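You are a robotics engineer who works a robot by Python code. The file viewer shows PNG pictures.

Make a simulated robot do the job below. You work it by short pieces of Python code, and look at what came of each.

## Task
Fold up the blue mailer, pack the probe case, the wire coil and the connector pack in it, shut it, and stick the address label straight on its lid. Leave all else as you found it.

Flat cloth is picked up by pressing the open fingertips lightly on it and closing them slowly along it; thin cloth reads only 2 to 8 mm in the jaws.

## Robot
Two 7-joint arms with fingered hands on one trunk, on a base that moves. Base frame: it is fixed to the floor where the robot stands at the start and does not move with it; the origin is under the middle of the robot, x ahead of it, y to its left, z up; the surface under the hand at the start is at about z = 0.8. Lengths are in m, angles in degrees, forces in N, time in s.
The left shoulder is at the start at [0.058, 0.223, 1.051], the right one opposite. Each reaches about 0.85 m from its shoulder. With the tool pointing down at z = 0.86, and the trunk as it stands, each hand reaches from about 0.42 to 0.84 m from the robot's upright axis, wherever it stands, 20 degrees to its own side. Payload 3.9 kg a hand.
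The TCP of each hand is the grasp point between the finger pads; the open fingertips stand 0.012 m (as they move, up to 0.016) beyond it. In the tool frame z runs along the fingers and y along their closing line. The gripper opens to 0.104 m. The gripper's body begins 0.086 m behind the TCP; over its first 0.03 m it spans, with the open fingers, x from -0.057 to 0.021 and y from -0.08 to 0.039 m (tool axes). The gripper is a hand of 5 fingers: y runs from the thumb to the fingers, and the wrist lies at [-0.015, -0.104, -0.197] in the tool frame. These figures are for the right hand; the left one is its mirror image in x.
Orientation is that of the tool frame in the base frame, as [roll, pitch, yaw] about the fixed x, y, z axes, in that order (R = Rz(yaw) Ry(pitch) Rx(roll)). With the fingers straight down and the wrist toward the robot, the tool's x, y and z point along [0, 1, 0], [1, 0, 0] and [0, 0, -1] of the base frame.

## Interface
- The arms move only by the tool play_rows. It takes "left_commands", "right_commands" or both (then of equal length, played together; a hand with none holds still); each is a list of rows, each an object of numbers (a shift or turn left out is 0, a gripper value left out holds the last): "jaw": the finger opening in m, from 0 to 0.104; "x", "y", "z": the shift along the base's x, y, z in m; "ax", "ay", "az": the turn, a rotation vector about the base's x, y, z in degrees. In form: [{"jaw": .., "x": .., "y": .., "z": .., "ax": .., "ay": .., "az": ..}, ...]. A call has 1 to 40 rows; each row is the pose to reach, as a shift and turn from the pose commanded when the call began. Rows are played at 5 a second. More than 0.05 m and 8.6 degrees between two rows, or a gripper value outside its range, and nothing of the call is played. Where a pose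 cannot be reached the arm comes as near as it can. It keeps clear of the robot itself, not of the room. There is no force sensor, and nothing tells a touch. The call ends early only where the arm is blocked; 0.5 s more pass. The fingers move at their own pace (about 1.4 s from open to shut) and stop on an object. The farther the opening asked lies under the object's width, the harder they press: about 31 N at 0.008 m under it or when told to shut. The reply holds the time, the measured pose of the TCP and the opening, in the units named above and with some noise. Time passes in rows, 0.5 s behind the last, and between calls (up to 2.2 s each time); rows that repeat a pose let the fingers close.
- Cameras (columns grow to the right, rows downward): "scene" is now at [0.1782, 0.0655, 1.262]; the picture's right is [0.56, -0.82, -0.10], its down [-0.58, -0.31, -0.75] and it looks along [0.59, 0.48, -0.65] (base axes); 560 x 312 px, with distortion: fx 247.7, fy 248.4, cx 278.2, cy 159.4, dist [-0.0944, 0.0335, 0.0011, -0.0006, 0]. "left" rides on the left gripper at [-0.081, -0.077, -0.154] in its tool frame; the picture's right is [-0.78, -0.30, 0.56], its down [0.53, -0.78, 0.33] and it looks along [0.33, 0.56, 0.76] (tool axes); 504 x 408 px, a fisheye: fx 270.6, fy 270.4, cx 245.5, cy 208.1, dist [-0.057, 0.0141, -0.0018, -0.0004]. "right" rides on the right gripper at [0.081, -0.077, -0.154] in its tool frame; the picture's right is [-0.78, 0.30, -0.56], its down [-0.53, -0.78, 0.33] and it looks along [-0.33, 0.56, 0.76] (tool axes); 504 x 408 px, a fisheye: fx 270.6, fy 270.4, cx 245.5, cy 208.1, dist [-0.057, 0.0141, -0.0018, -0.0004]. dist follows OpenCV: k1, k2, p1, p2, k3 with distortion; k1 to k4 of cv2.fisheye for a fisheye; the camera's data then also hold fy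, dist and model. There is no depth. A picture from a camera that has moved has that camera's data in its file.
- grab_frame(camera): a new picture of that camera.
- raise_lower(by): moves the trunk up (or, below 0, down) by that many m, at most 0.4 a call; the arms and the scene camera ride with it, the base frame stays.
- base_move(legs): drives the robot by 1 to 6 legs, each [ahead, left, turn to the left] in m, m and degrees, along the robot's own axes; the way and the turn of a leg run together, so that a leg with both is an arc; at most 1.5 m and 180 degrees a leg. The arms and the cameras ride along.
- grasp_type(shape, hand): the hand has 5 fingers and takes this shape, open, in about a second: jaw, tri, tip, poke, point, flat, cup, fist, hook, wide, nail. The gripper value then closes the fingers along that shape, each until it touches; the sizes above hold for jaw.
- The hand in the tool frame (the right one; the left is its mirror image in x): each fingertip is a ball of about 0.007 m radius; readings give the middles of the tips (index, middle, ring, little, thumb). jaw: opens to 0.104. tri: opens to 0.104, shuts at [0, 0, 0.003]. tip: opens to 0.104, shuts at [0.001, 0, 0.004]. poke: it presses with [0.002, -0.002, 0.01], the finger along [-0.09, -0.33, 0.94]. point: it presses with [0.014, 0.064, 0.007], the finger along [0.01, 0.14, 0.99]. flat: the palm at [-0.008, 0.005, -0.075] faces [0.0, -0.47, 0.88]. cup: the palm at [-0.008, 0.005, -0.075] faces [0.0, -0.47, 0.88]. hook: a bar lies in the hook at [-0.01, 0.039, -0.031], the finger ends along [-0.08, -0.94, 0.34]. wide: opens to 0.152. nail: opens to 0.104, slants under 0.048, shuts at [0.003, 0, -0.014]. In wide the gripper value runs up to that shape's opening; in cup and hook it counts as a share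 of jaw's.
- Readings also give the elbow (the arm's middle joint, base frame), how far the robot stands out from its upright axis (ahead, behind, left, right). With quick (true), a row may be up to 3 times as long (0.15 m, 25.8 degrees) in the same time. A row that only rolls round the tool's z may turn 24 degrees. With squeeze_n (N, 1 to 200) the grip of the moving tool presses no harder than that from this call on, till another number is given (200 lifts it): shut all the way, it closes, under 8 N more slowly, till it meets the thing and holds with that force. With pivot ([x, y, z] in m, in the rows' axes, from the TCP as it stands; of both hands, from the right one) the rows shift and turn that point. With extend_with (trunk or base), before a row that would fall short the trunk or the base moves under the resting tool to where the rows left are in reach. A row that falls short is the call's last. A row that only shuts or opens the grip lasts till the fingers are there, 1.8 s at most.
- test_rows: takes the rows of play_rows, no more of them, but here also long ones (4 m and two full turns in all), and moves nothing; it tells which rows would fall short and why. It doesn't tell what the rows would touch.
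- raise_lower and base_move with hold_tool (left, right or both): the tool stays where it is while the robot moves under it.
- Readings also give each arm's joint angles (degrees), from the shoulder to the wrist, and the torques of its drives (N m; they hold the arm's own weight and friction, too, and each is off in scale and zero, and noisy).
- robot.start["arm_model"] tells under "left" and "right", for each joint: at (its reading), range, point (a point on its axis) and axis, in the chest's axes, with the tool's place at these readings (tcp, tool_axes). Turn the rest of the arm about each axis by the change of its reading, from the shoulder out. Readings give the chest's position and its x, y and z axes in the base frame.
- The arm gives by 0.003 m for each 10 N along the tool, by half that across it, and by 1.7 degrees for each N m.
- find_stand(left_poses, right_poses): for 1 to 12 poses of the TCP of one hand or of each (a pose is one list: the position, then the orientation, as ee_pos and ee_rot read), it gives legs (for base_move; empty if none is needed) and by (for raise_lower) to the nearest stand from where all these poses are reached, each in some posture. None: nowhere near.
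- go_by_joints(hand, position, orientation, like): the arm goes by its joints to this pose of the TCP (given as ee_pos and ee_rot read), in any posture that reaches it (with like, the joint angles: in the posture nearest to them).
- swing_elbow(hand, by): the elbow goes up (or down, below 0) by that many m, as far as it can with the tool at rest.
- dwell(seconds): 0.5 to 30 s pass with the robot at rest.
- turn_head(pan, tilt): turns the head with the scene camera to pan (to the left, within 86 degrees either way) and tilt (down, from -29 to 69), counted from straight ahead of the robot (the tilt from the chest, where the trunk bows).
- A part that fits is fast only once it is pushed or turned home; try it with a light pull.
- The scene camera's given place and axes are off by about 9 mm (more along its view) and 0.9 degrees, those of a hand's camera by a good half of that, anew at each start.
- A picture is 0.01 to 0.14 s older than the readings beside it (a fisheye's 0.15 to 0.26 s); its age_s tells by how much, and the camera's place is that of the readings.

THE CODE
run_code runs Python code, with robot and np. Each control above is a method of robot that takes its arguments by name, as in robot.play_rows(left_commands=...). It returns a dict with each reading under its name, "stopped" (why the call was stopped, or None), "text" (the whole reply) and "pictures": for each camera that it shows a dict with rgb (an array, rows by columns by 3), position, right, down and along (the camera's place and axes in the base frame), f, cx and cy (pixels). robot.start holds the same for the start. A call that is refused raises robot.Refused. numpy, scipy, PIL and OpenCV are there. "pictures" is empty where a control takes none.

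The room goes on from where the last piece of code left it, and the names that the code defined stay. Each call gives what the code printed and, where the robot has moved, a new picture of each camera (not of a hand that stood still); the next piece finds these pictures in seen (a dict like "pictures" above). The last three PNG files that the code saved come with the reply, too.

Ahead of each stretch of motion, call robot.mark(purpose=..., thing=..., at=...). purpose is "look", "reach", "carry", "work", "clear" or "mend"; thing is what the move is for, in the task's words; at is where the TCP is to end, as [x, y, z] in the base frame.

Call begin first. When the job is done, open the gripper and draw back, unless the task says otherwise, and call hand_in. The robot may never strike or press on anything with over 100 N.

Request:
begin()

```text
The code runs in /workdir/runs/start0.
time: 0.0
left_ee_pos: [0.3706, 0.4398, 1.0405]
left_ee_rot: [-179.9, -0.2, 90.2]
left_grip_width: 0.1039
left_shape: jaw
left_fingertips: [[-0.0062, 0.0584, 0.0031], [0.0099, 0.0592, 0.0039], [0.0278, 0.0602, 0.0002], [0.0425, 0.0563, -0.0192], [-0.0003, -0.059, 0.0026]]
left_joint angles: [18.6, 80.2, 42.2, 120.4, 88.4, -105.7, 24.2]
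left_joint torques: [5.03, 13.34, 4.22, -0.9, -0.31, 0.76, -0.08]
left_elbow: [0.0784, 0.5494, 1.0106]
right_ee_pos: [0.4383, 0.0094, 1.066]
right_ee_rot: [-180.0, 0.1, 89.8]
right_grip_width: 0.1036
right_shape: jaw
right_fingertips: [[0.0063, 0.0581, 0.0026], [-0.0109, 0.0593, 0.0033], [-0.0286, 0.0584, 0.0004], [-0.0427, 0.0572, -0.0192], [-0.0003, -0.059, 0.0009]]
right_joint angles: [119.1, 16.1, -67.7, 110.2, -101.8, 111.4, -91.5]
right_joint torques: [13.84, 0.59, 4.89, -2.48, -0.68, 0.08, 0.12]
right_elbow: [0.3575, -0.2959, 1.1642]
trunk travel left (down, up): [-0.175, 0.216]
robot x, y, heading: [0.0021, -0.0021, -0.1]
stands out: [0.514, 0.415, 0.623, 0.354]
chest position: [0.0357, 0.0069, 1.0595]
chest axes: [[0.9832, -0.0012, -0.1827], [0.0, 1.0, -0.0068], [0.1827, 0.0067, 0.9831]]
head pan, tilt: [34.5, 32.0]
at 0 s; pictures: scene, right, left
```

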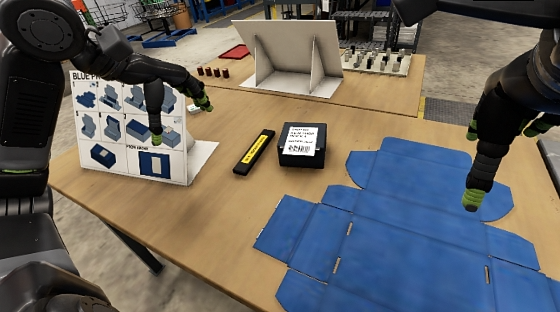

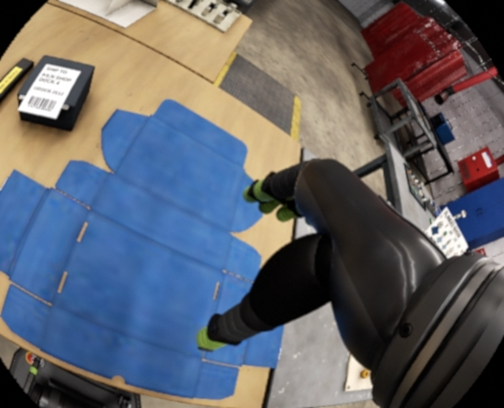

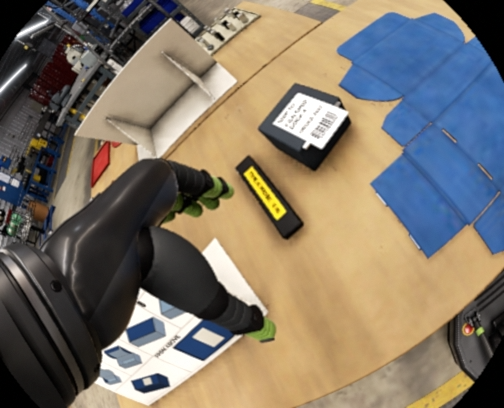

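```python
import cv2, json
from PIL import Image
print(robot.start.keys())
print(robot.start['text'] if 'text' in robot.start else '')
P=robot.start['pictures']
for k,v in P.items():
    print(k,{a:(b if a!='rgb' else b.shape) for a,b in v.items()})
def up(img,name,box=None,s=3):
    if box is not None:
        x0,y0,x1,y1=box; img=img[y0:y1,x0:x1]
    im=cv2.resize(img,None,fx=s,fy=s,interpolation=cv2.INTER_CUBIC)
    Image.fromarray(im).save(name)
up(P['scene']['rgb'],'a.png',s=3)
up(P['scene']['rgb'],'b.png',(60,55,220,200),s=8)
up(P['left']['rgb'],'c.png',s=3)
print(robot.start['arm_model'])
print([m for m in dir(robot) if not m.startswith('_')])
```

```text
dict_keys(['stopped', 'text', 'time', 'left_ee_pos', 'left_ee_rot', 'left_grip_width', 'left_shape', 'left_fingertips', 'left_joint angles', 'left_joint torques', 'left_elbow', 'right_ee_pos', 'right_ee_rot', 'right_grip_width', 'right_shape', 'right_fingertips', 'right_joint angles', 'right_joint torques', 'right_elbow', 'trunk travel left (down, up)', 'robot x, y, heading', 'stands out', 'chest position', 'chest axes', 'head pan, tilt', 'pictures', 'arm_model'])
time: 0.0
left_ee_pos: [0.3706, 0.4398, 1.0405]
left_ee_rot: [-179.9, -0.2, 90.2]
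left_grip_width: 0.1039
left_shape: jaw
left_fingertips: [[-0.0062, 0.0584, 0.0031], [0.0099, 0.0592, 0.0039], [0.0278, 0.0602, 0.0002], [0.0425, 0.0563, -0.0192], [-0.0003, -0.059, 0.0026]]
left_joint angles: [18.6, 80.2, 42.2, 120.4, 88.4, -105.7, 24.2]
left_joint torques: [5.03, 13.34, 4.22, -0.9, -0.31, 0.76, -0.08]
left_elbow: [0.0784, 0.5494, 1.0106]
right_ee_pos: [0.4383, 0.0094, 1.066]
right_ee_rot: [-180.0, 0.1, 89.8]
right_grip_width: 0.1036
right_shape: jaw
right_fingertips: [[0.0063, 0.0581, 0.0026], [-0.0109, 0.0593, 0.0033], [-0.0286, 0.0584, 0.0004], [-0.0427, 0.0572, -0.0192], [-0.0003, -0.059, 0.0009]]
right_joint angles: [119.1, 16.1, -67.7, 110.2, -101.8, 111.4, -91.5]
right_joint torques: [13.84, 0.59, 4.89, -2.48, -0.68, 0.08, 0.12]
right_elbow: [0.3575, -0.2959, 1.1642]
trunk travel left (down, up): [-0.175, 0.216]
robot x, y, heading: [0.0021, -0.0021, -0.1]
stands out: [0.514, 0.415, 0.623, 0.354]
chest position: [0.0357, 0.0069, 1.0595]
chest axes: [[0.9832, -0.0012, -0.1827], [0.0, 1.0, -0.0068], [0.1827, 0.0067, 0.9831]]
head pan, tilt: [34.5, 32.0]
scene {'position': array([0.1782, 0.0655, 1.262 ]), 'right': array([ 0.5567, -0.8249, -0.0978]), 'down': array([-0.5848, -0.3055, -0.7515]), 'along': array([ 0.59  ,  0.4755, -0.6525]), 'f': 247.7, 'cx': 278.2, 'cy': 159.4, 'fy': 248.4, 'dist': array([-0.0944,  0.0335,  0.0011, -0.0006,  0.    ]), 'model': 'radial', 'age_s': 0.03, 'rgb': (312, 560, 3)}
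right {'position': array([0.3629, 0.0895, 1.2177]), 'right': array([ 0.2932, -0.7747,  0.5603]), 'down': array([-0.7767, -0.5348, -0.3328]), 'along': array([ 0.5575, -0.3376, -0.7584]), 'f': 270.6, 'cx': 245.5, 'cy': 208.1, 'fy': 270.4, 'dist': array([-0.057 ,  0.0141, -0.0018, -0.0004]), 'model': 'fisheye', 'age_s': 0.246, 'rgb': (408, 504, 3)}
left {'position': array([0.2939, 0.3576, 1.1937]), 'right': array([-0.2912, -0.7757, -0.5599]), 'down': array([-0.7794,  0.5317, -0.3314]), 'along': array([ 0.5549,  0.3399, -0.7594]), 'f': 270.6, 'cx': 245.5, 'cy': 208.1, 'fy': 270.4, 'dist': array([-0.057 ,  0.0141, -0.0018, -0.0004]), 'model': 'fisheye', 'age_s': 0.166, 'rgb': (408, 504, 3)}
{'left': {'at': [18.62, 80.15, 42.15, 120.43, 88.36, -105.66, 24.17], 'range': [[-66.0, 170.0], [-23.0, 147.0], [-147.0, 147.0], [2.0, 144.0], [-164.0, 164.0], [-115.0, 115.0], [-172.0, 172.0]], 'point': [[0.0229, 0.1464, -0.0024], [0.0228, 0.2159, -0.002], [0.0283, 0.3128, -0.0172], [0.0507, 0.5412, -0.0351], [0.0936, 0.5201, 0.0514], [0.1724, 0.4368, 0.2221], [0.2135, 0.4377, 0.1856]], 'axis': [[0.0012, -1.0, -0.0067], [0.9423, -0.0011, 0.3347], [-0.056, -0.9864, 0.1545], [0.8771, -0.1226, -0.4645], [-0.383, 0.4051, -0.8302], [-0.2648, -0.9091, -0.3215], [-0.7487, -0.0163, 0.6627]], 'slides': [False, False, False, False, False, False, False], 'tcp': [0.3141, 0.4257, 0.0493], 'tool_axes': [[-0.0073, 0.9998, 0.0164], [0.98, 0.0039, 0.1991], [0.1991, 0.0175, -0.9798]]}, 'right': {'at': [119.11, 16.09, -67.74, 110.18, -101.83, 111.37, -91.48], 'range': [[-66.0, 170.0], [-23.0, 147.0], [-147.0, 147.0], [2.0, 144.0], [-164.0, 164.0], [-115.0, 115.0], [-172.0, 172.0]], 'point': [[0.0233, -0.1607, -0.0045], [0.0234, -0.2302, -0.005], [0.1052, -0.2577, 0.0421], [0.2966, -0.304, 0.1613], [0.2875,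 -0.2133, 0.1995], [0.2345, -0.0225, 0.2547], [0.2758, -0.0221, 0.2183]], 'axis': [[0.0012, -1.0, -0.0067], [0.5007, 0.0064, -0.8656], [0.832, -0.2794, 0.4792], [-0.5538, -0.3697, 0.7461], [-0.2576, 0.9282, 0.2687], [-0.6614, 0.0334, -0.7493], [0.7499, 0.007, -0.6616]], 'slides': [False, False, False, False, False, False, False], 'tcp': [0.3764, -0.0057, 0.0826], 'tool_axes': [[-0.0003, 0.9999, 0.0102], [0.9797, -0.0017, 0.2007], [0.2007, 0.0101, -0.9796]]}}
['Refused', 'start']
at 0 s; pictures: a.png, b.png, c.png
```

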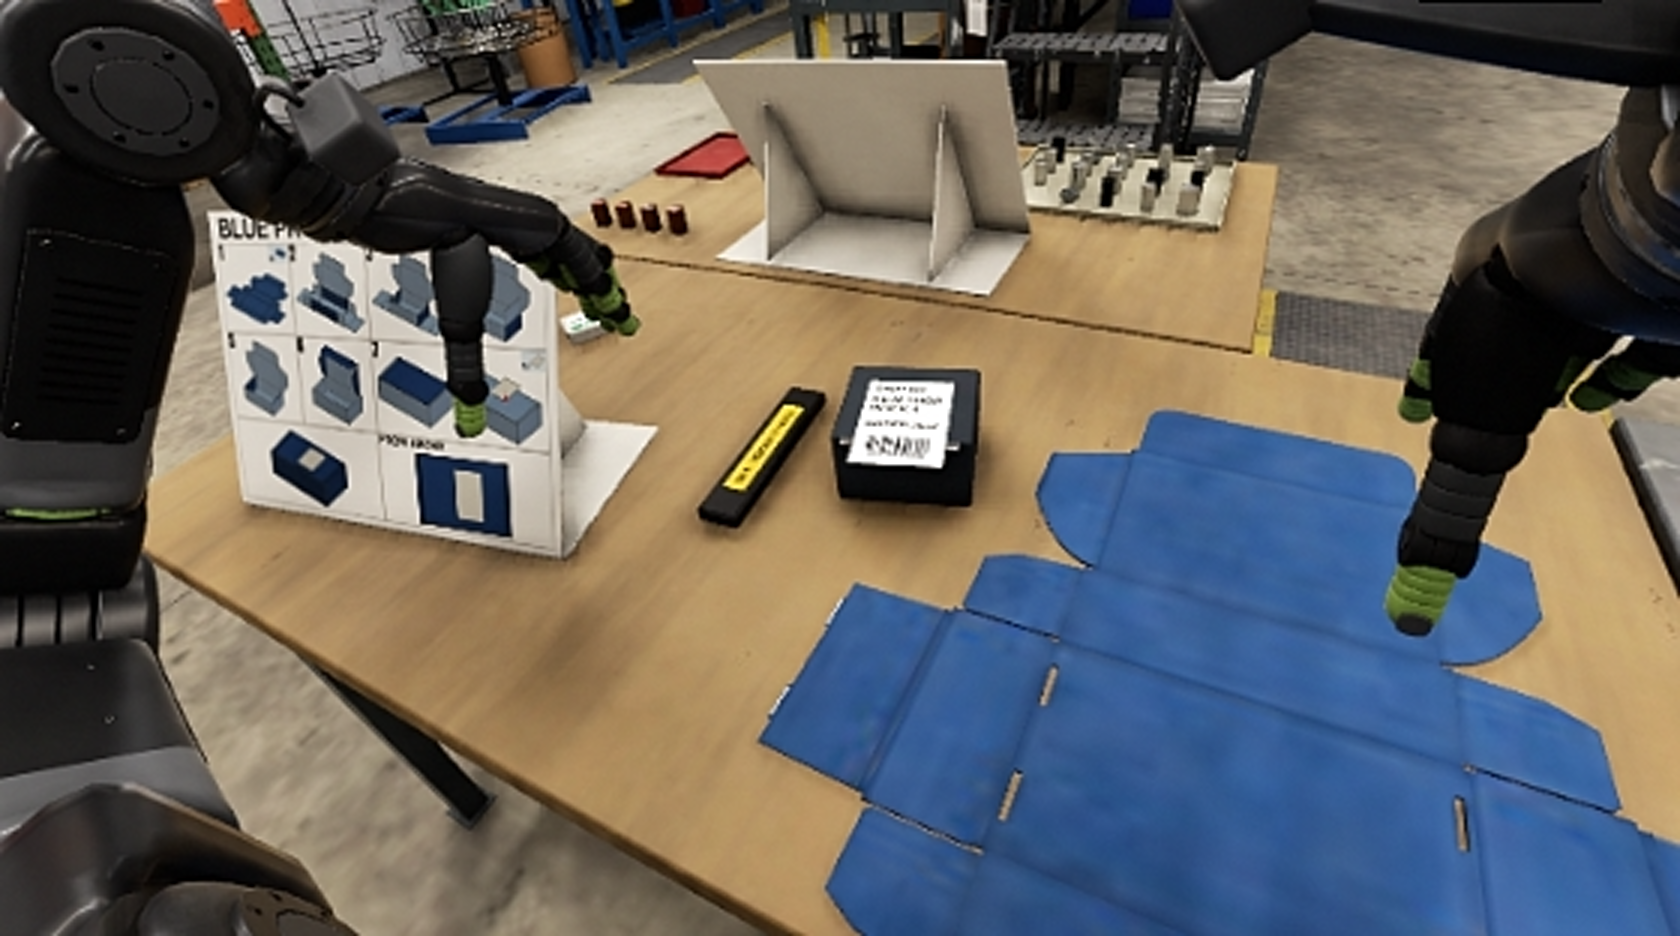

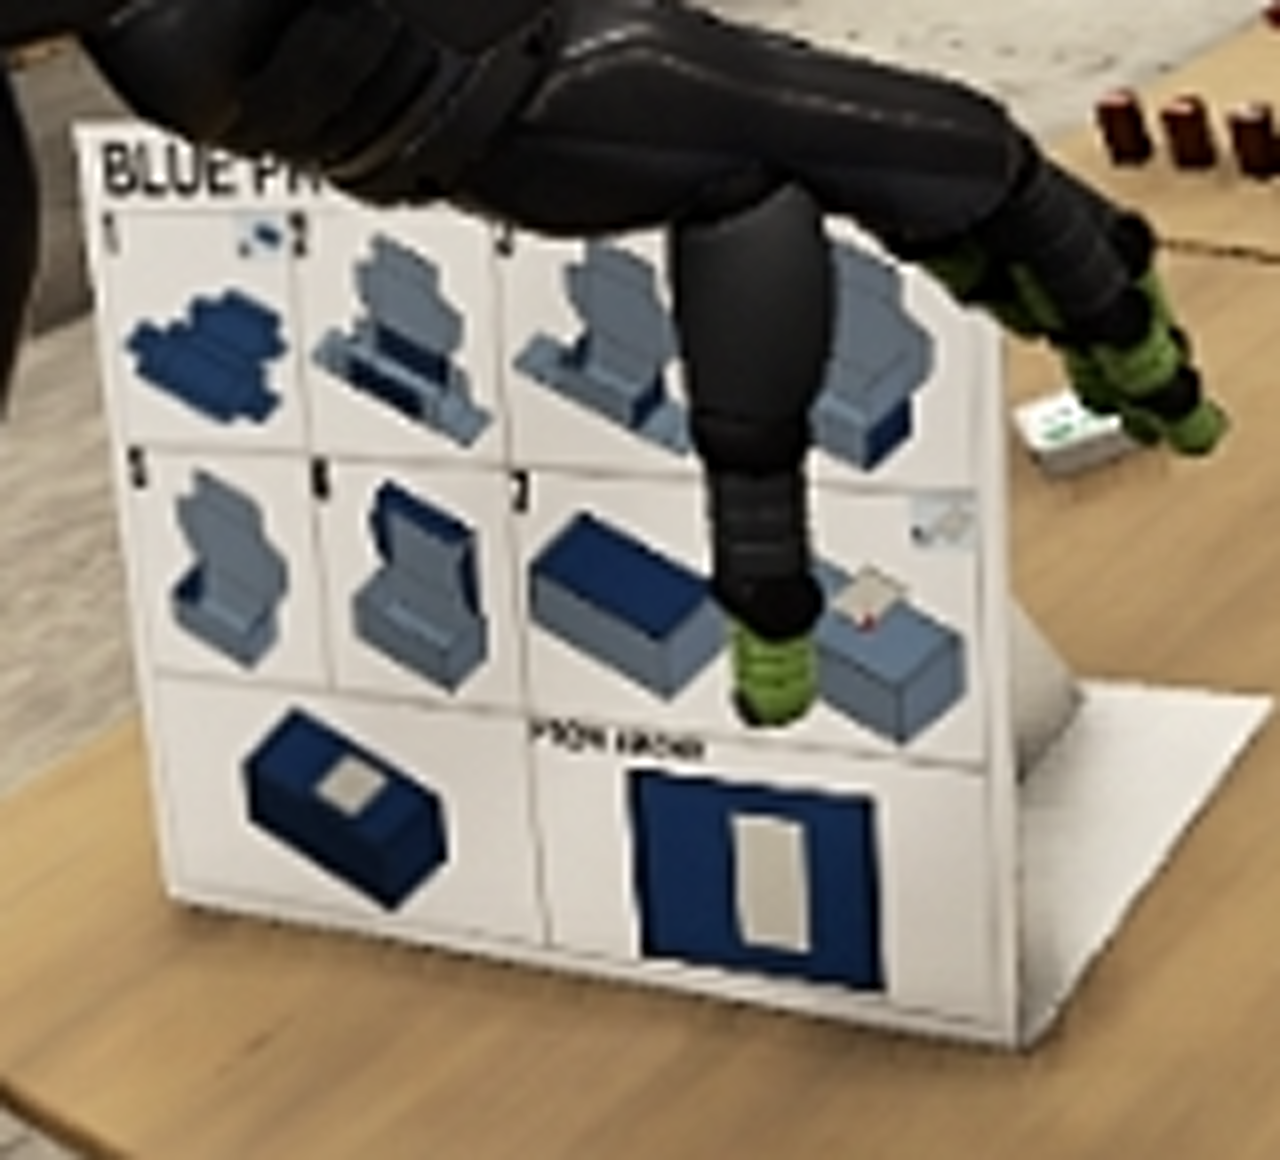

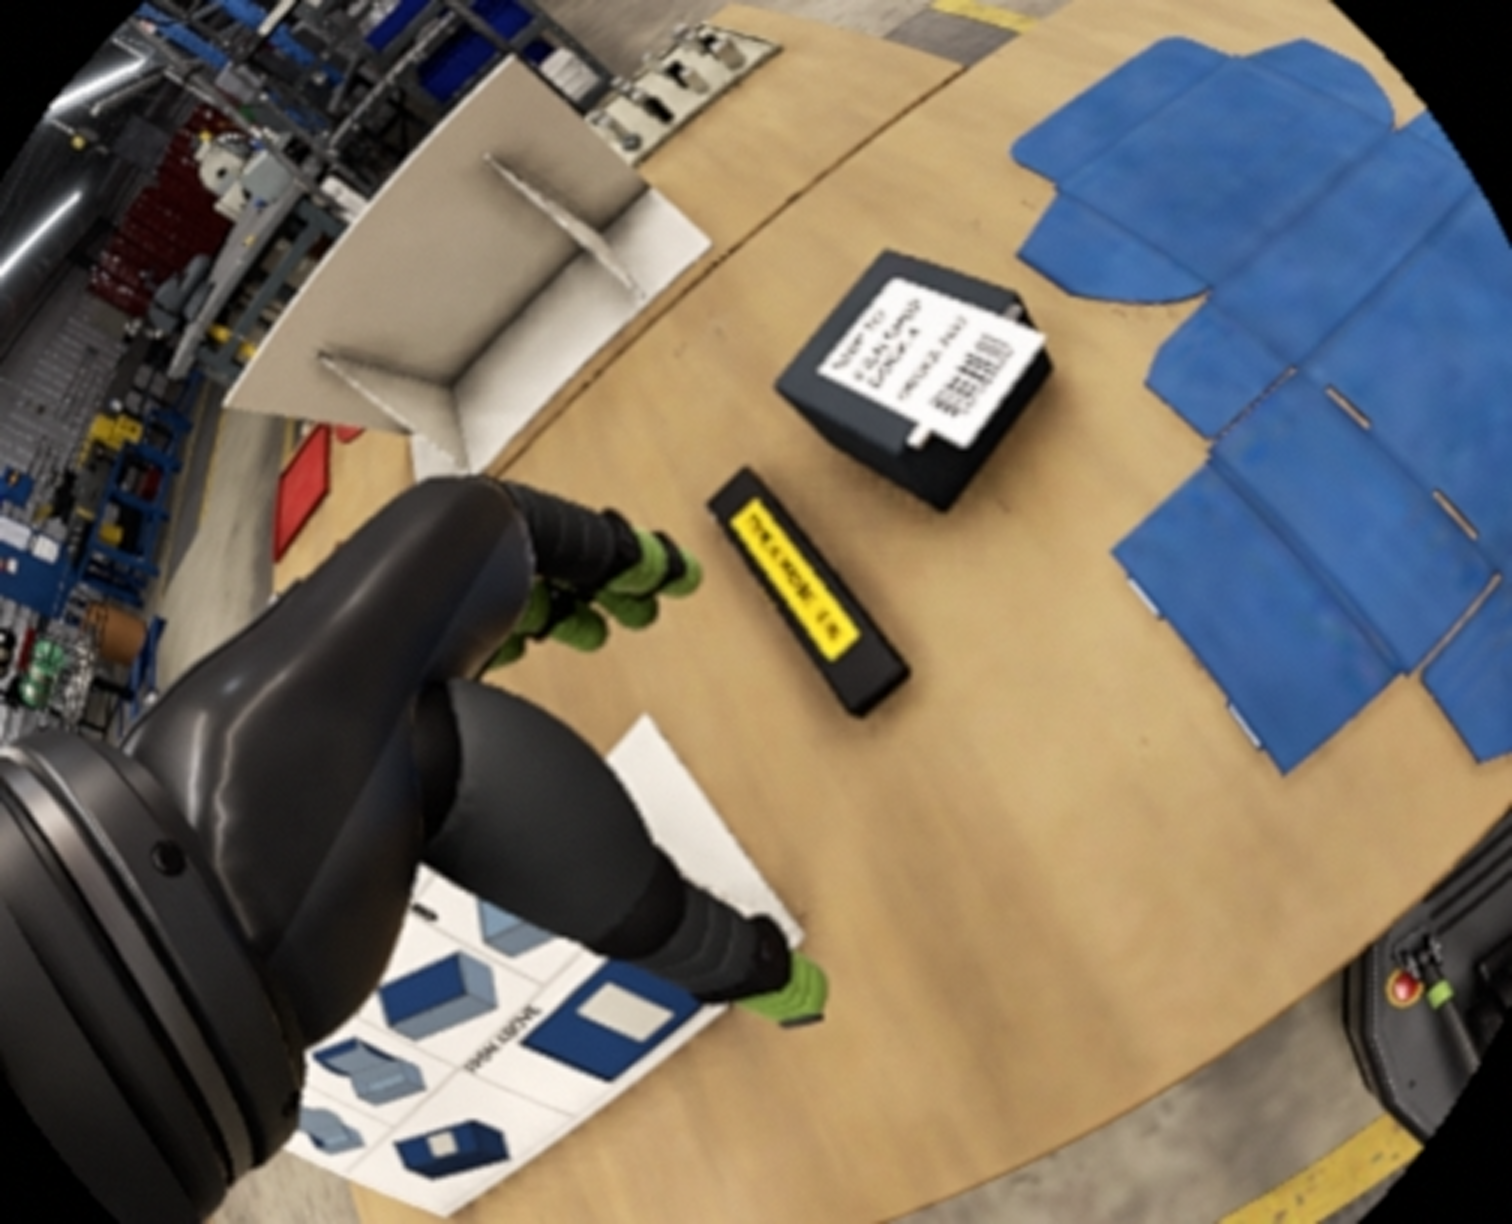

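```python
from scipy.spatial.transform import Rotation as Rot
def proj(c,X):
    X=np.atleast_2d(np.asarray(X,float))
    R=np.array([c['right'],c['down'],c['along']])
    p=(X-c['position'])@R.T
    d=c['dist']
    if c['model']=='fisheye':
        r=np.hypot(p[:,0],p[:,1])+1e-12; th=np.arctan2(r,p[:,2])
        td=th*(1+d[0]*th**2+d[1]*th**4+d[2]*th**6+d[3]*th**8)
        u=p[:,0]/r*td; v=p[:,1]/r*td
        bad=th>1.4
    else:
        z=np.maximum(p[:,2],1e-6)
        x=p[:,0]/z; y=p[:,1]/z; r2=x*x+y*y
        k=1+d[0]*r2+d[1]*r2*r2+d[4]*r2**3
        u=x*k+2*d[2]*x*y+d[3]*(r2+2*x*x); v=y*k+d[2]*(r2+2*y*y)+2*d[3]*x*y
        bad=(p[:,2]<0.01)|(r2>4)
    out=np.stack([u*c['f']+c['cx'],v*c['fy']+c['cy']],1)
    out[bad]=-1e4
    return out
def ray(c,uv):
    uv=np.atleast_2d(np.asarray(uv,float))
    K=np.array([[c['f'],0,c['cx']],[0,c['fy'],c['cy']],[0,0,1]])
    if c['model']=='fisheye':
        d=c['dist']
        u=(uv[:,0]-c['cx'])/c['f']; v=(uv[:,1]-c['cy'])/c['fy']
        td=np.hypot(u,v)+1e-12; th=td.copy()
        for _ in range(30):
            th=td/(1+d[0]*th**2+d[1]*th**4+d[2]*th**6+d[3]*th**8)
        p=np.stack([u/td*np.sin(th),v/td*np.sin(th),np.cos(th)],1)
    else:
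        q=cv2.undistortPointsIter(uv.reshape(-1,1,2),K,np.array(c['dist']),None,None,(3,100,1e-10)).reshape(-1,2)
        p=np.c_[q,np.ones(len(q))]; p/=np.linalg.norm(p,axis=1)[:,None]
    R=np.array([c['right'],c['down'],c['along']])
    return p@R
def onz(c,uv,z=0.8):
    r=ray(c,uv); t=(z-c['position'][2])/r[:,2]
    return c['position']+r*t[:,None]
def tri(obs):
    A=np.zeros((3,3)); b=np.zeros(3); rs=[]
    for c,uv in obs:
        r=ray(c,uv)[0]; M=np.eye(3)-np.outer(r,r); A+=M; b+=M@c['position']; rs.append((M,c['position']))
    X=np.linalg.solve(A,b)
    return X,[float(np.linalg.norm(M@(X-p))) for M,p in rs]
def top(c,name=None,xr=(0.15,0.85),yr=(-0.35,0.65),z=0.8,res=0.0007,grid=0.05):
    xs=np.arange(xr[1],xr[0],-res); ys=np.arange(yr[1],yr[0],-res)
    Y,X=np.meshgrid(ys,xs)
    uv=proj(c,np.c_[X.ravel(),Y.ravel(),np.full(X.size,z)]).reshape(X.shape+(2,)).astype(np.float32)
    im=cv2.remap(c['rgb'],uv[...,0],uv[...,1],cv2.INTER_CUBIC)
    if grid:
        ov=im.copy()
        for x in np.arange(np.ceil(xr[0]/grid)*grid,xr[1],grid):
            r=int(round((xr[1]-x)/res)); cv2.line(ov,(0,r),(im.shape[1],r),(255,255,255),1); cv2.putText(im,'%.2f'%x,(2,r-2),0,0.45,(255,0,0),1); cv2.putText(ov,'%.2f'%x,(2,r-2),0,0.45,(255,0,0),1)
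        for y in np.arange(np.ceil(yr[0]/grid)*grid,yr[1],grid):
            q=int(round((yr[1]-y)/res)); cv2.line(ov,(q,0),(q,im.shape[0]),(255,255,255),1); cv2.putText(im,'%.2f'%y,(q+2,12),0,0.45,(255,0,0),1); cv2.putText(ov,'%.2f'%y,(q+2,12),0,0.45,(255,0,0),1)
        im=cv2.addWeighted(im,0.75,ov,0.25,0)
    if name: Image.fromarray(im).save(name)
    return im
P0=P
top(P['scene'],'a.png');top(P['right'],'b.png');top(P['left'],'c.png');
```

```text
at 0 s; pictures: a.png, b.png, c.png
```

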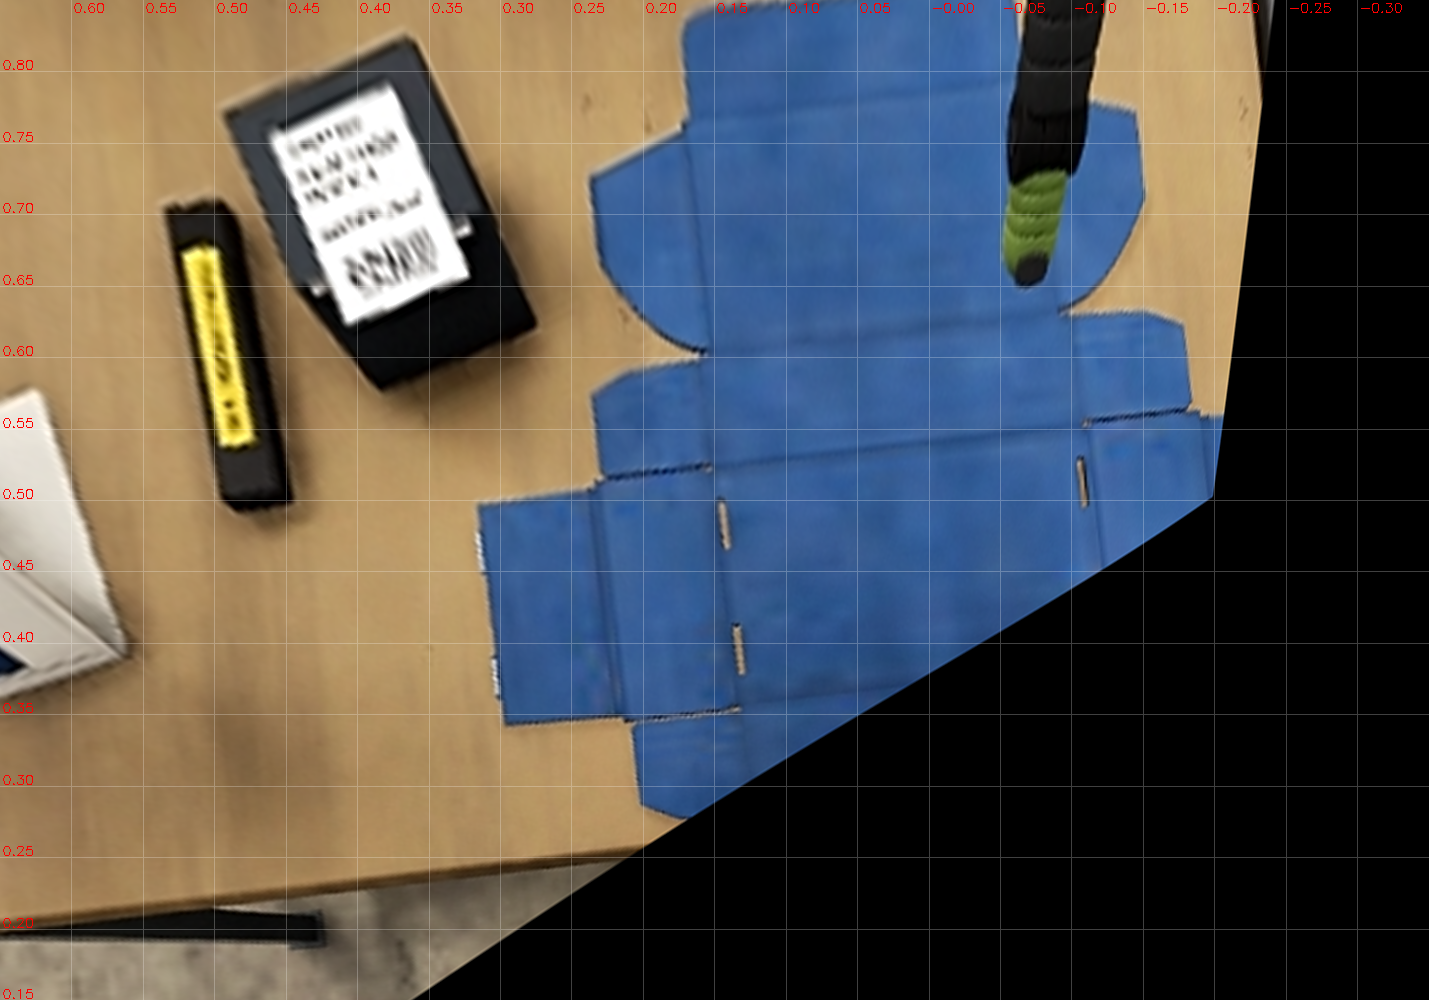

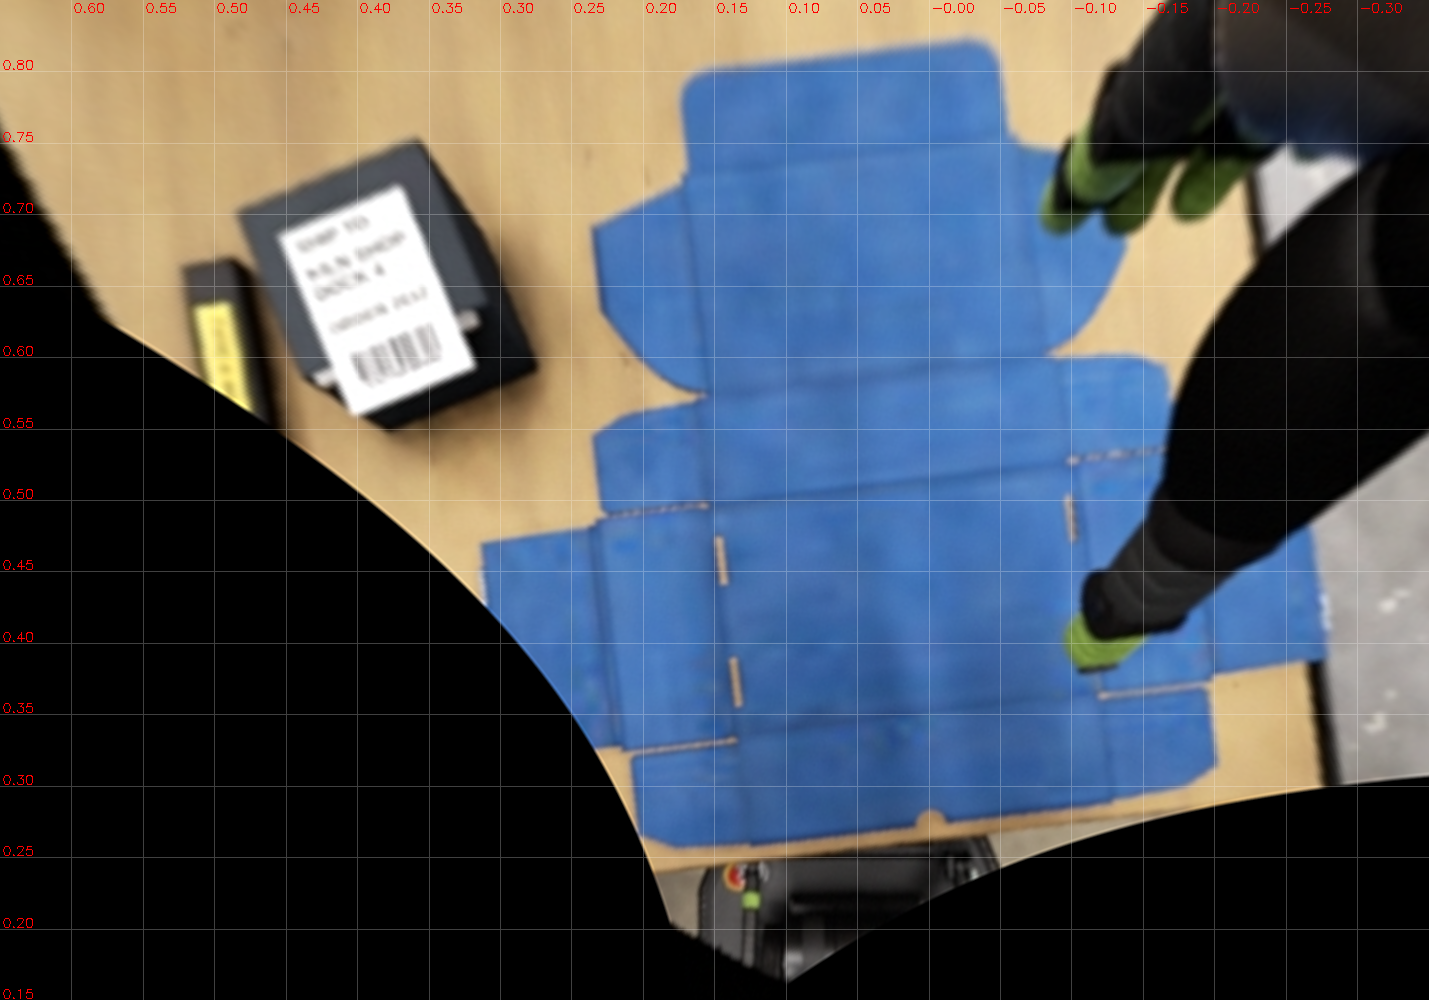

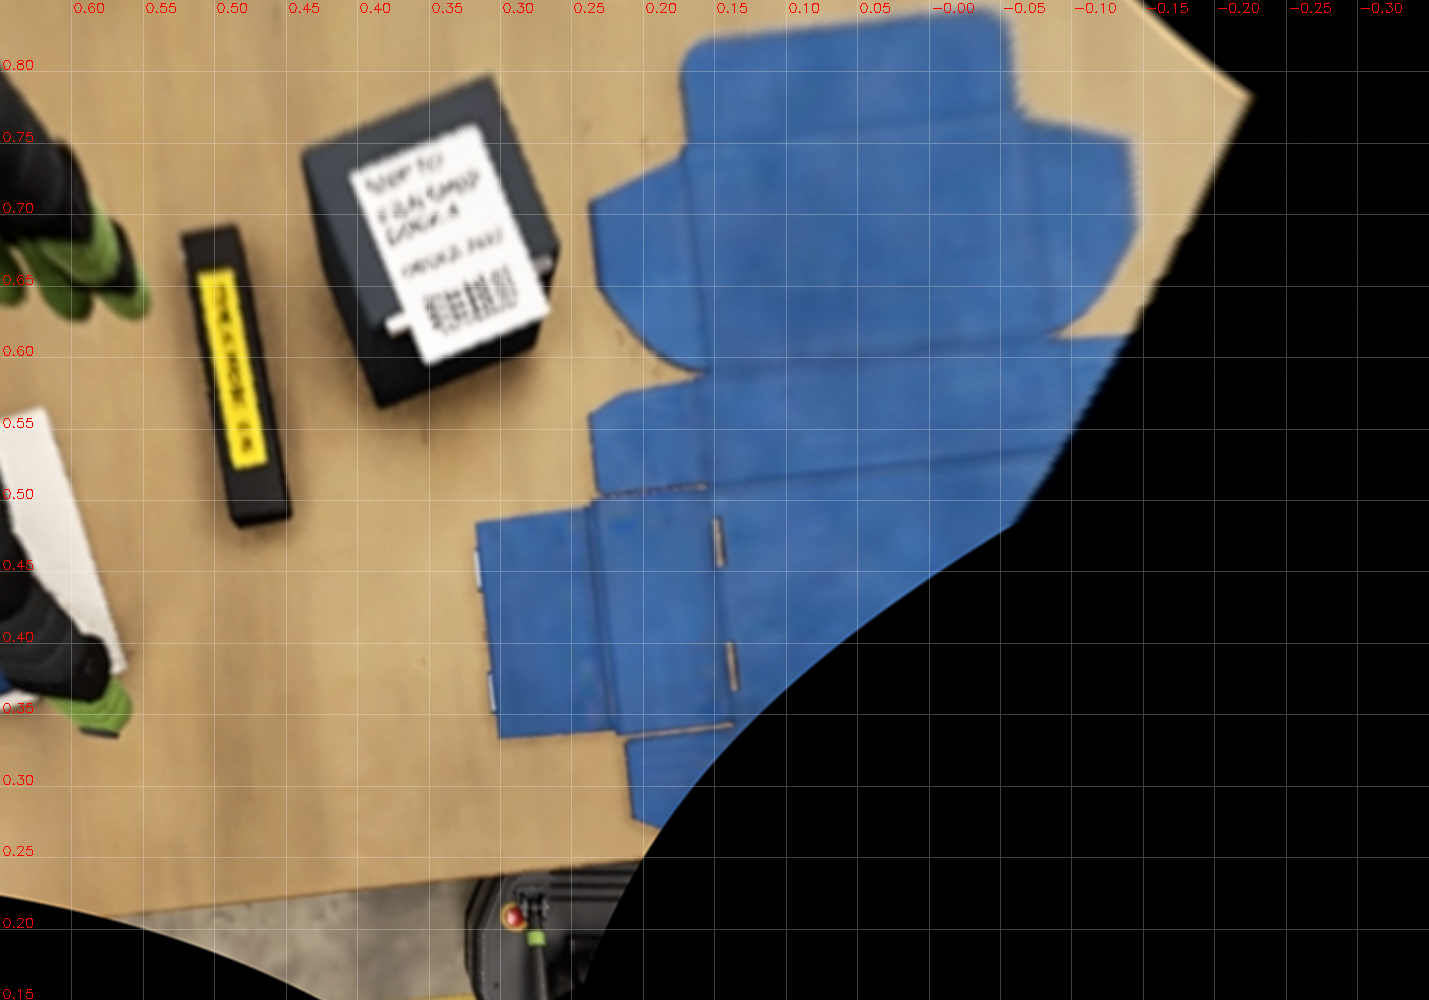

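```python
robot.mark(purpose="look",thing="wire coil and connector pack",at=[0.37,0.44,1.04])
r=robot.turn_head(pan=58,tilt=26)
print(r['text'])
S1=r['pictures']['scene'] if 'scene' in r['pictures'] else robot.grab_frame(camera='scene')['pictures']['scene']
up(S1['rgb'],'a.png',s=3)
```

```text
time: 1.3
left_ee_pos: [0.3713, 0.4424, 1.0378]
left_ee_rot: [-179.9, -0.3, 90.3]
left_grip_width: 0.1039
left_shape: jaw
left_fingertips: [[-0.0062, 0.0584, 0.0031], [0.0099, 0.0592, 0.0039], [0.0278, 0.0602, 0.0002], [0.0425, 0.0563, -0.0192], [-0.0003, -0.059, 0.0026]]
left_joint angles: [18.6, 79.9, 42.2, 120.4, 88.1, -105.8, 24.0]
left_joint torques: [5.33, 13.54, 4.8, -0.75, -0.29, 0.64, -0.12]
left_elbow: [0.0794, 0.5435, 1.0074]
right_ee_pos: [0.4385, 0.0075, 1.0651]
right_ee_rot: [-180.0, 0.2, 89.8]
right_grip_width: 0.1036
right_shape: jaw
right_fingertips: [[0.0063, 0.0581, 0.0026], [-0.0109, 0.0593, 0.0033], [-0.0286, 0.0584, 0.0004], [-0.0427, 0.0572, -0.0192], [-0.0003, -0.059, 0.0009]]
right_joint angles: [119.1, 16.2, -67.8, 110.2, -101.9, 111.4, -91.6]
right_joint torques: [14.13, 0.62, 4.66, -2.63, -0.64, 0.13, 0.16]
right_elbow: [0.3571, -0.2979, 1.1631]
trunk travel left (down, up): [-0.175, 0.216]
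robot x, y, heading: [0.0022, -0.0021, -0.1]
stands out: [0.515, 0.415, 0.623, 0.354]
chest position: [0.0357, 0.007, 1.0595]
chest axes: [[0.9832, -0.0012, -0.1827], [0.0, 1.0, -0.0068], [0.1827, 0.0067, 0.9832]]
head pan, tilt: [57.9, 25.9]
at 1 s; pictures: scene, a.png
```

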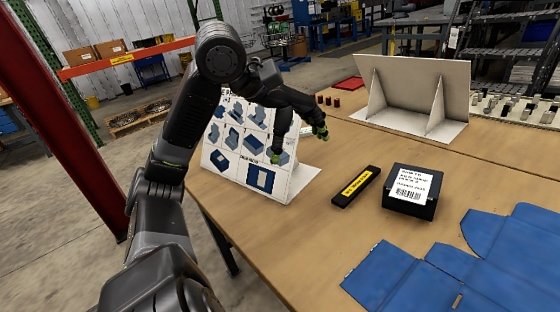

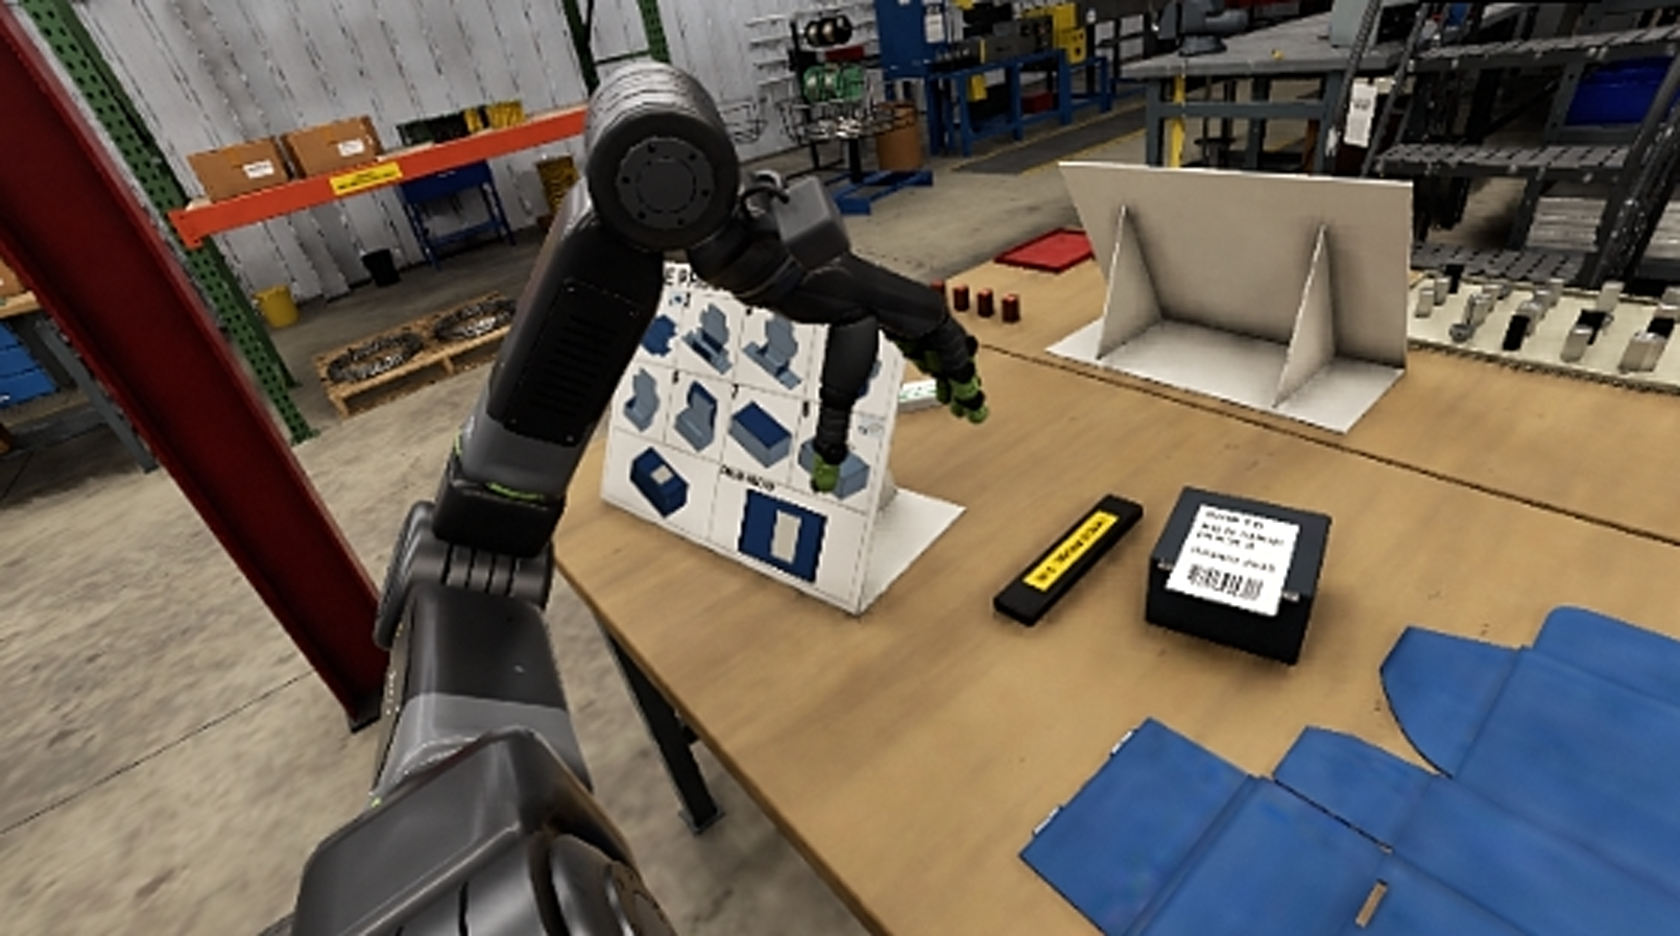

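```python
print(onz(P0['scene'],[[195,109]],0.81), onz(S1,[[306,132]],0.81))
robot.mark(purpose="look",thing="blue mailer",at=[0.44,0.01,1.065])
r=robot.turn_head(pan=0,tilt=48)
S2=r['pictures']['scene']
up(S2['rgb'],'a.png',s=3)
top(S2,'b.png',yr=(-0.5,0.5));
print(S2['position'],S2['along'])
```

```text
[[0.68514867 0.86305119 0.81      ]] [[0.70398913 0.87147955 0.81      ]]
Traceback (most recent call last):
  File "code4", line 5, in <module>
    S2=r['pictures']['scene']
       ~~~~~~~~~~~~~^^^^^^^^^
KeyError: 'scene'
at 3 s; pictures: scene
```

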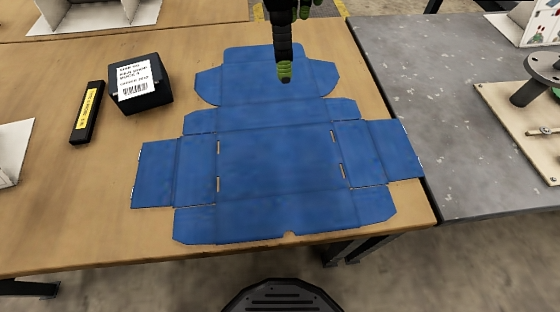

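```python
def grab(cam='scene',n=4):
    fs=[robot.grab_frame(camera=cam)['pictures'][cam] for _ in range(n)]
    c=dict(fs[-1]); c['rgb']=np.mean([f['rgb'].astype(float) for f in fs],0).round().astype(np.uint8)
    for k in ['position','right','down','along']: c[k]=np.mean([f[k] for f in fs],0)
    return c
S2=grab()
up(S2['rgb'],'a.png',(110,30,450,260),s=5)
top(S2,'b.png',xr=(0.2,0.9),yr=(-0.4,0.5),res=0.0006);
print(S2['position'],S2['along'])
r=robot.grab_frame(camera='scene'); print(r['text'])
```

```text
[0.1781 0.0086 1.2358] [ 0.524  -0.0046 -0.8517]
taken
at 3 s; pictures: a.png, b.png
```

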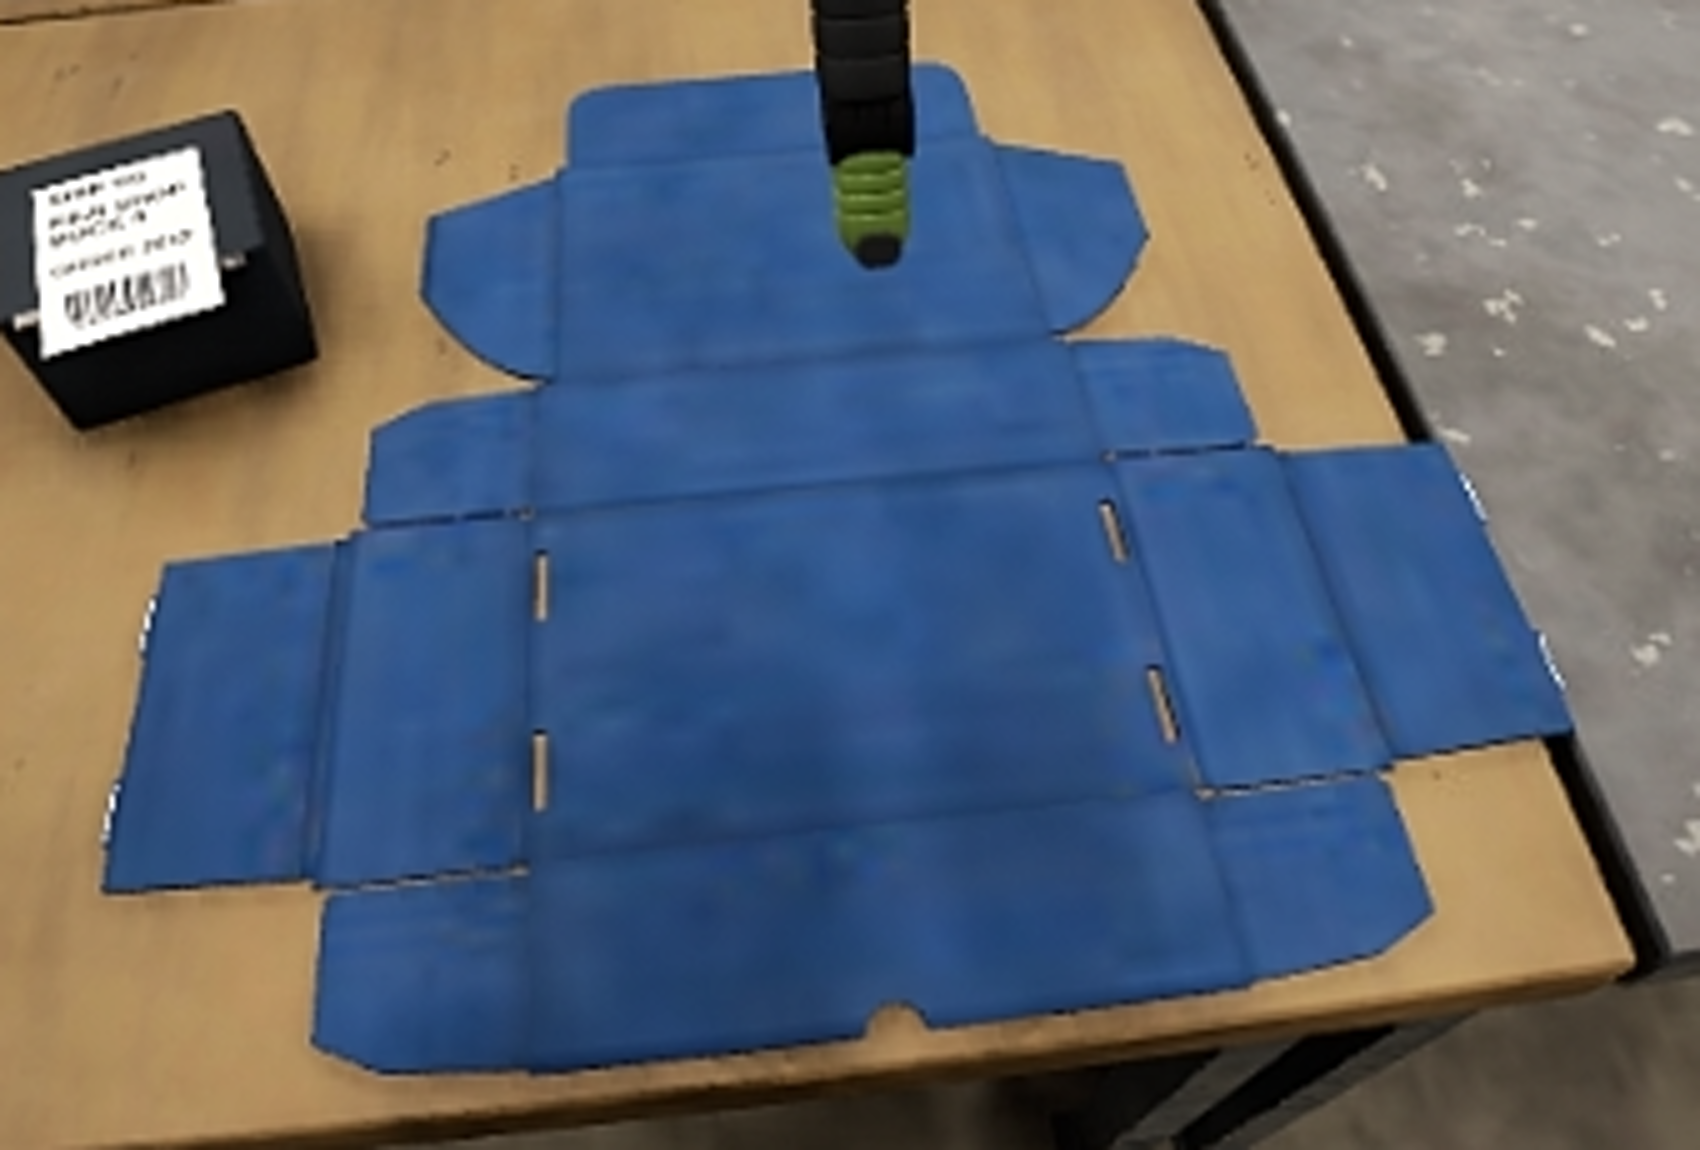

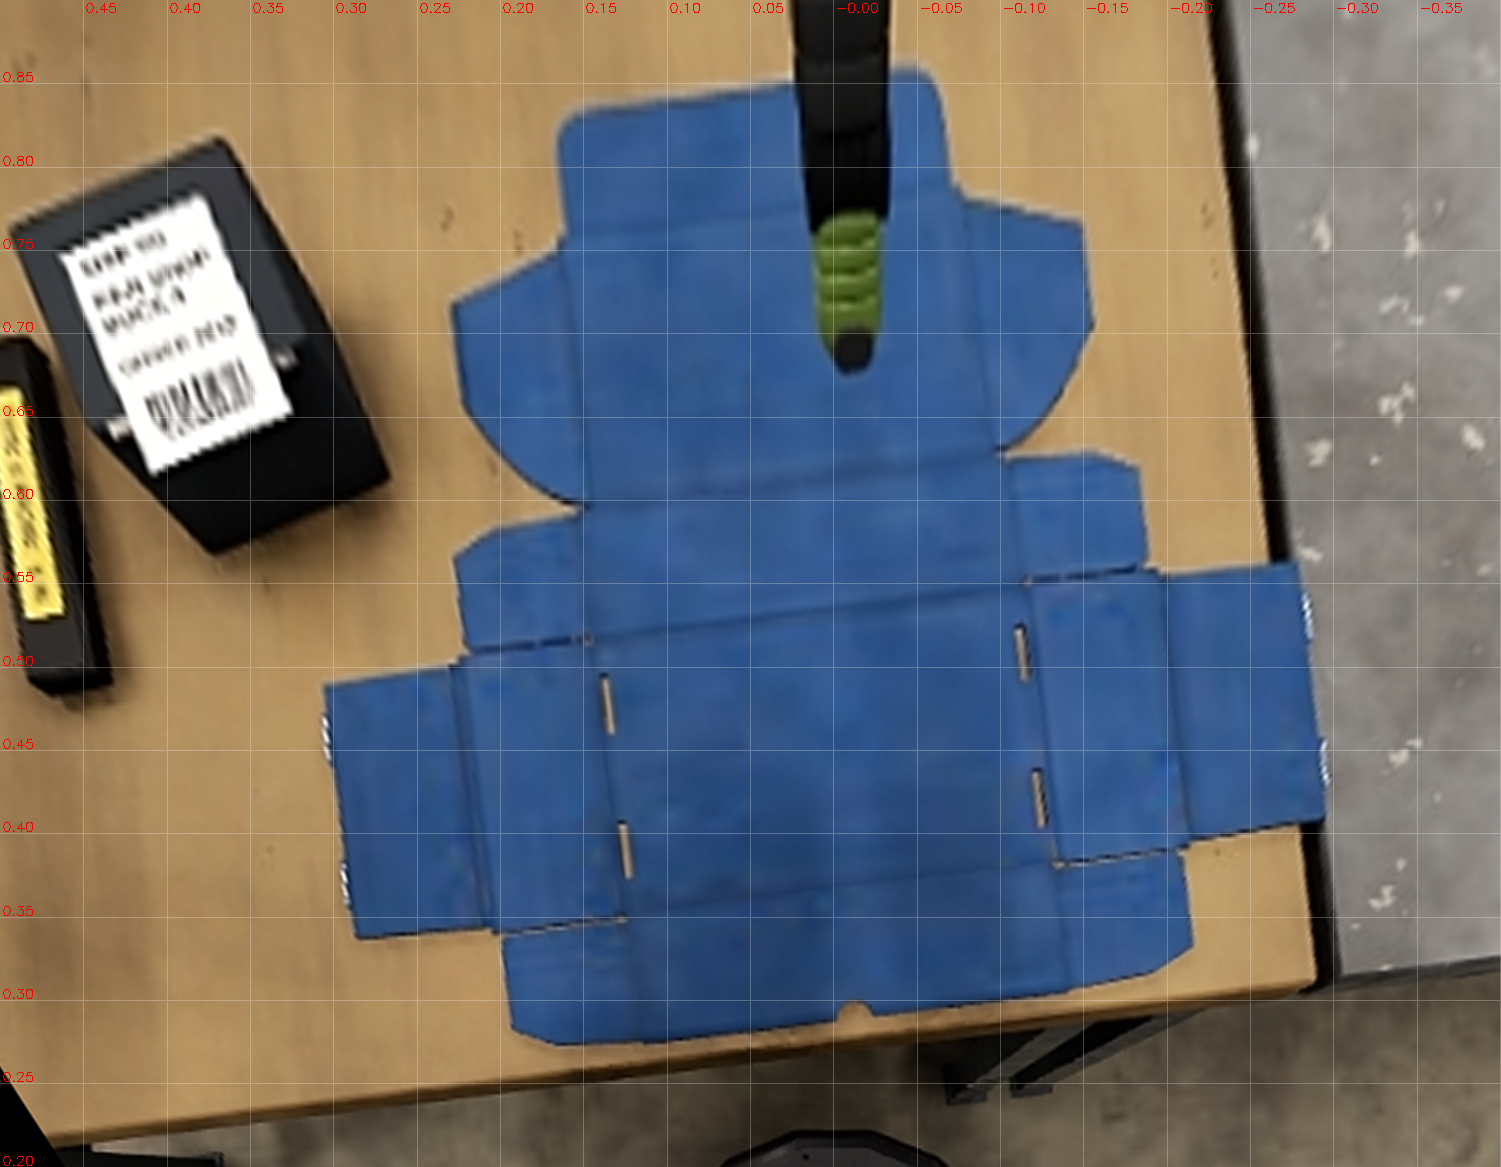

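```python
R0=grab('right');L0=grab('left')
print(R0['position'],L0['position'])
def cam_of(c,name): c=dict(c); c['name']=name; return c
views={'S0':cam_of(P0['scene'],'scene'),'S1':cam_of(S1,'scene'),'S2':cam_of(S2,'scene'),'R0':cam_of(R0,'right'),'L0':cam_of(L0,'left')}
up(R0['rgb'],'a.png',(0,80,300,408),s=5)
up(L0['rgb'],'b.png',(300,0,504,280),s=6)
up(S2['rgb'],'c.png',(120,130,300,260),s=9)
```

```text
[0.3614 0.0889 1.2184] [0.2937 0.3576 1.1928]
at 3 s; pictures: a.png, b.png, c.png
```

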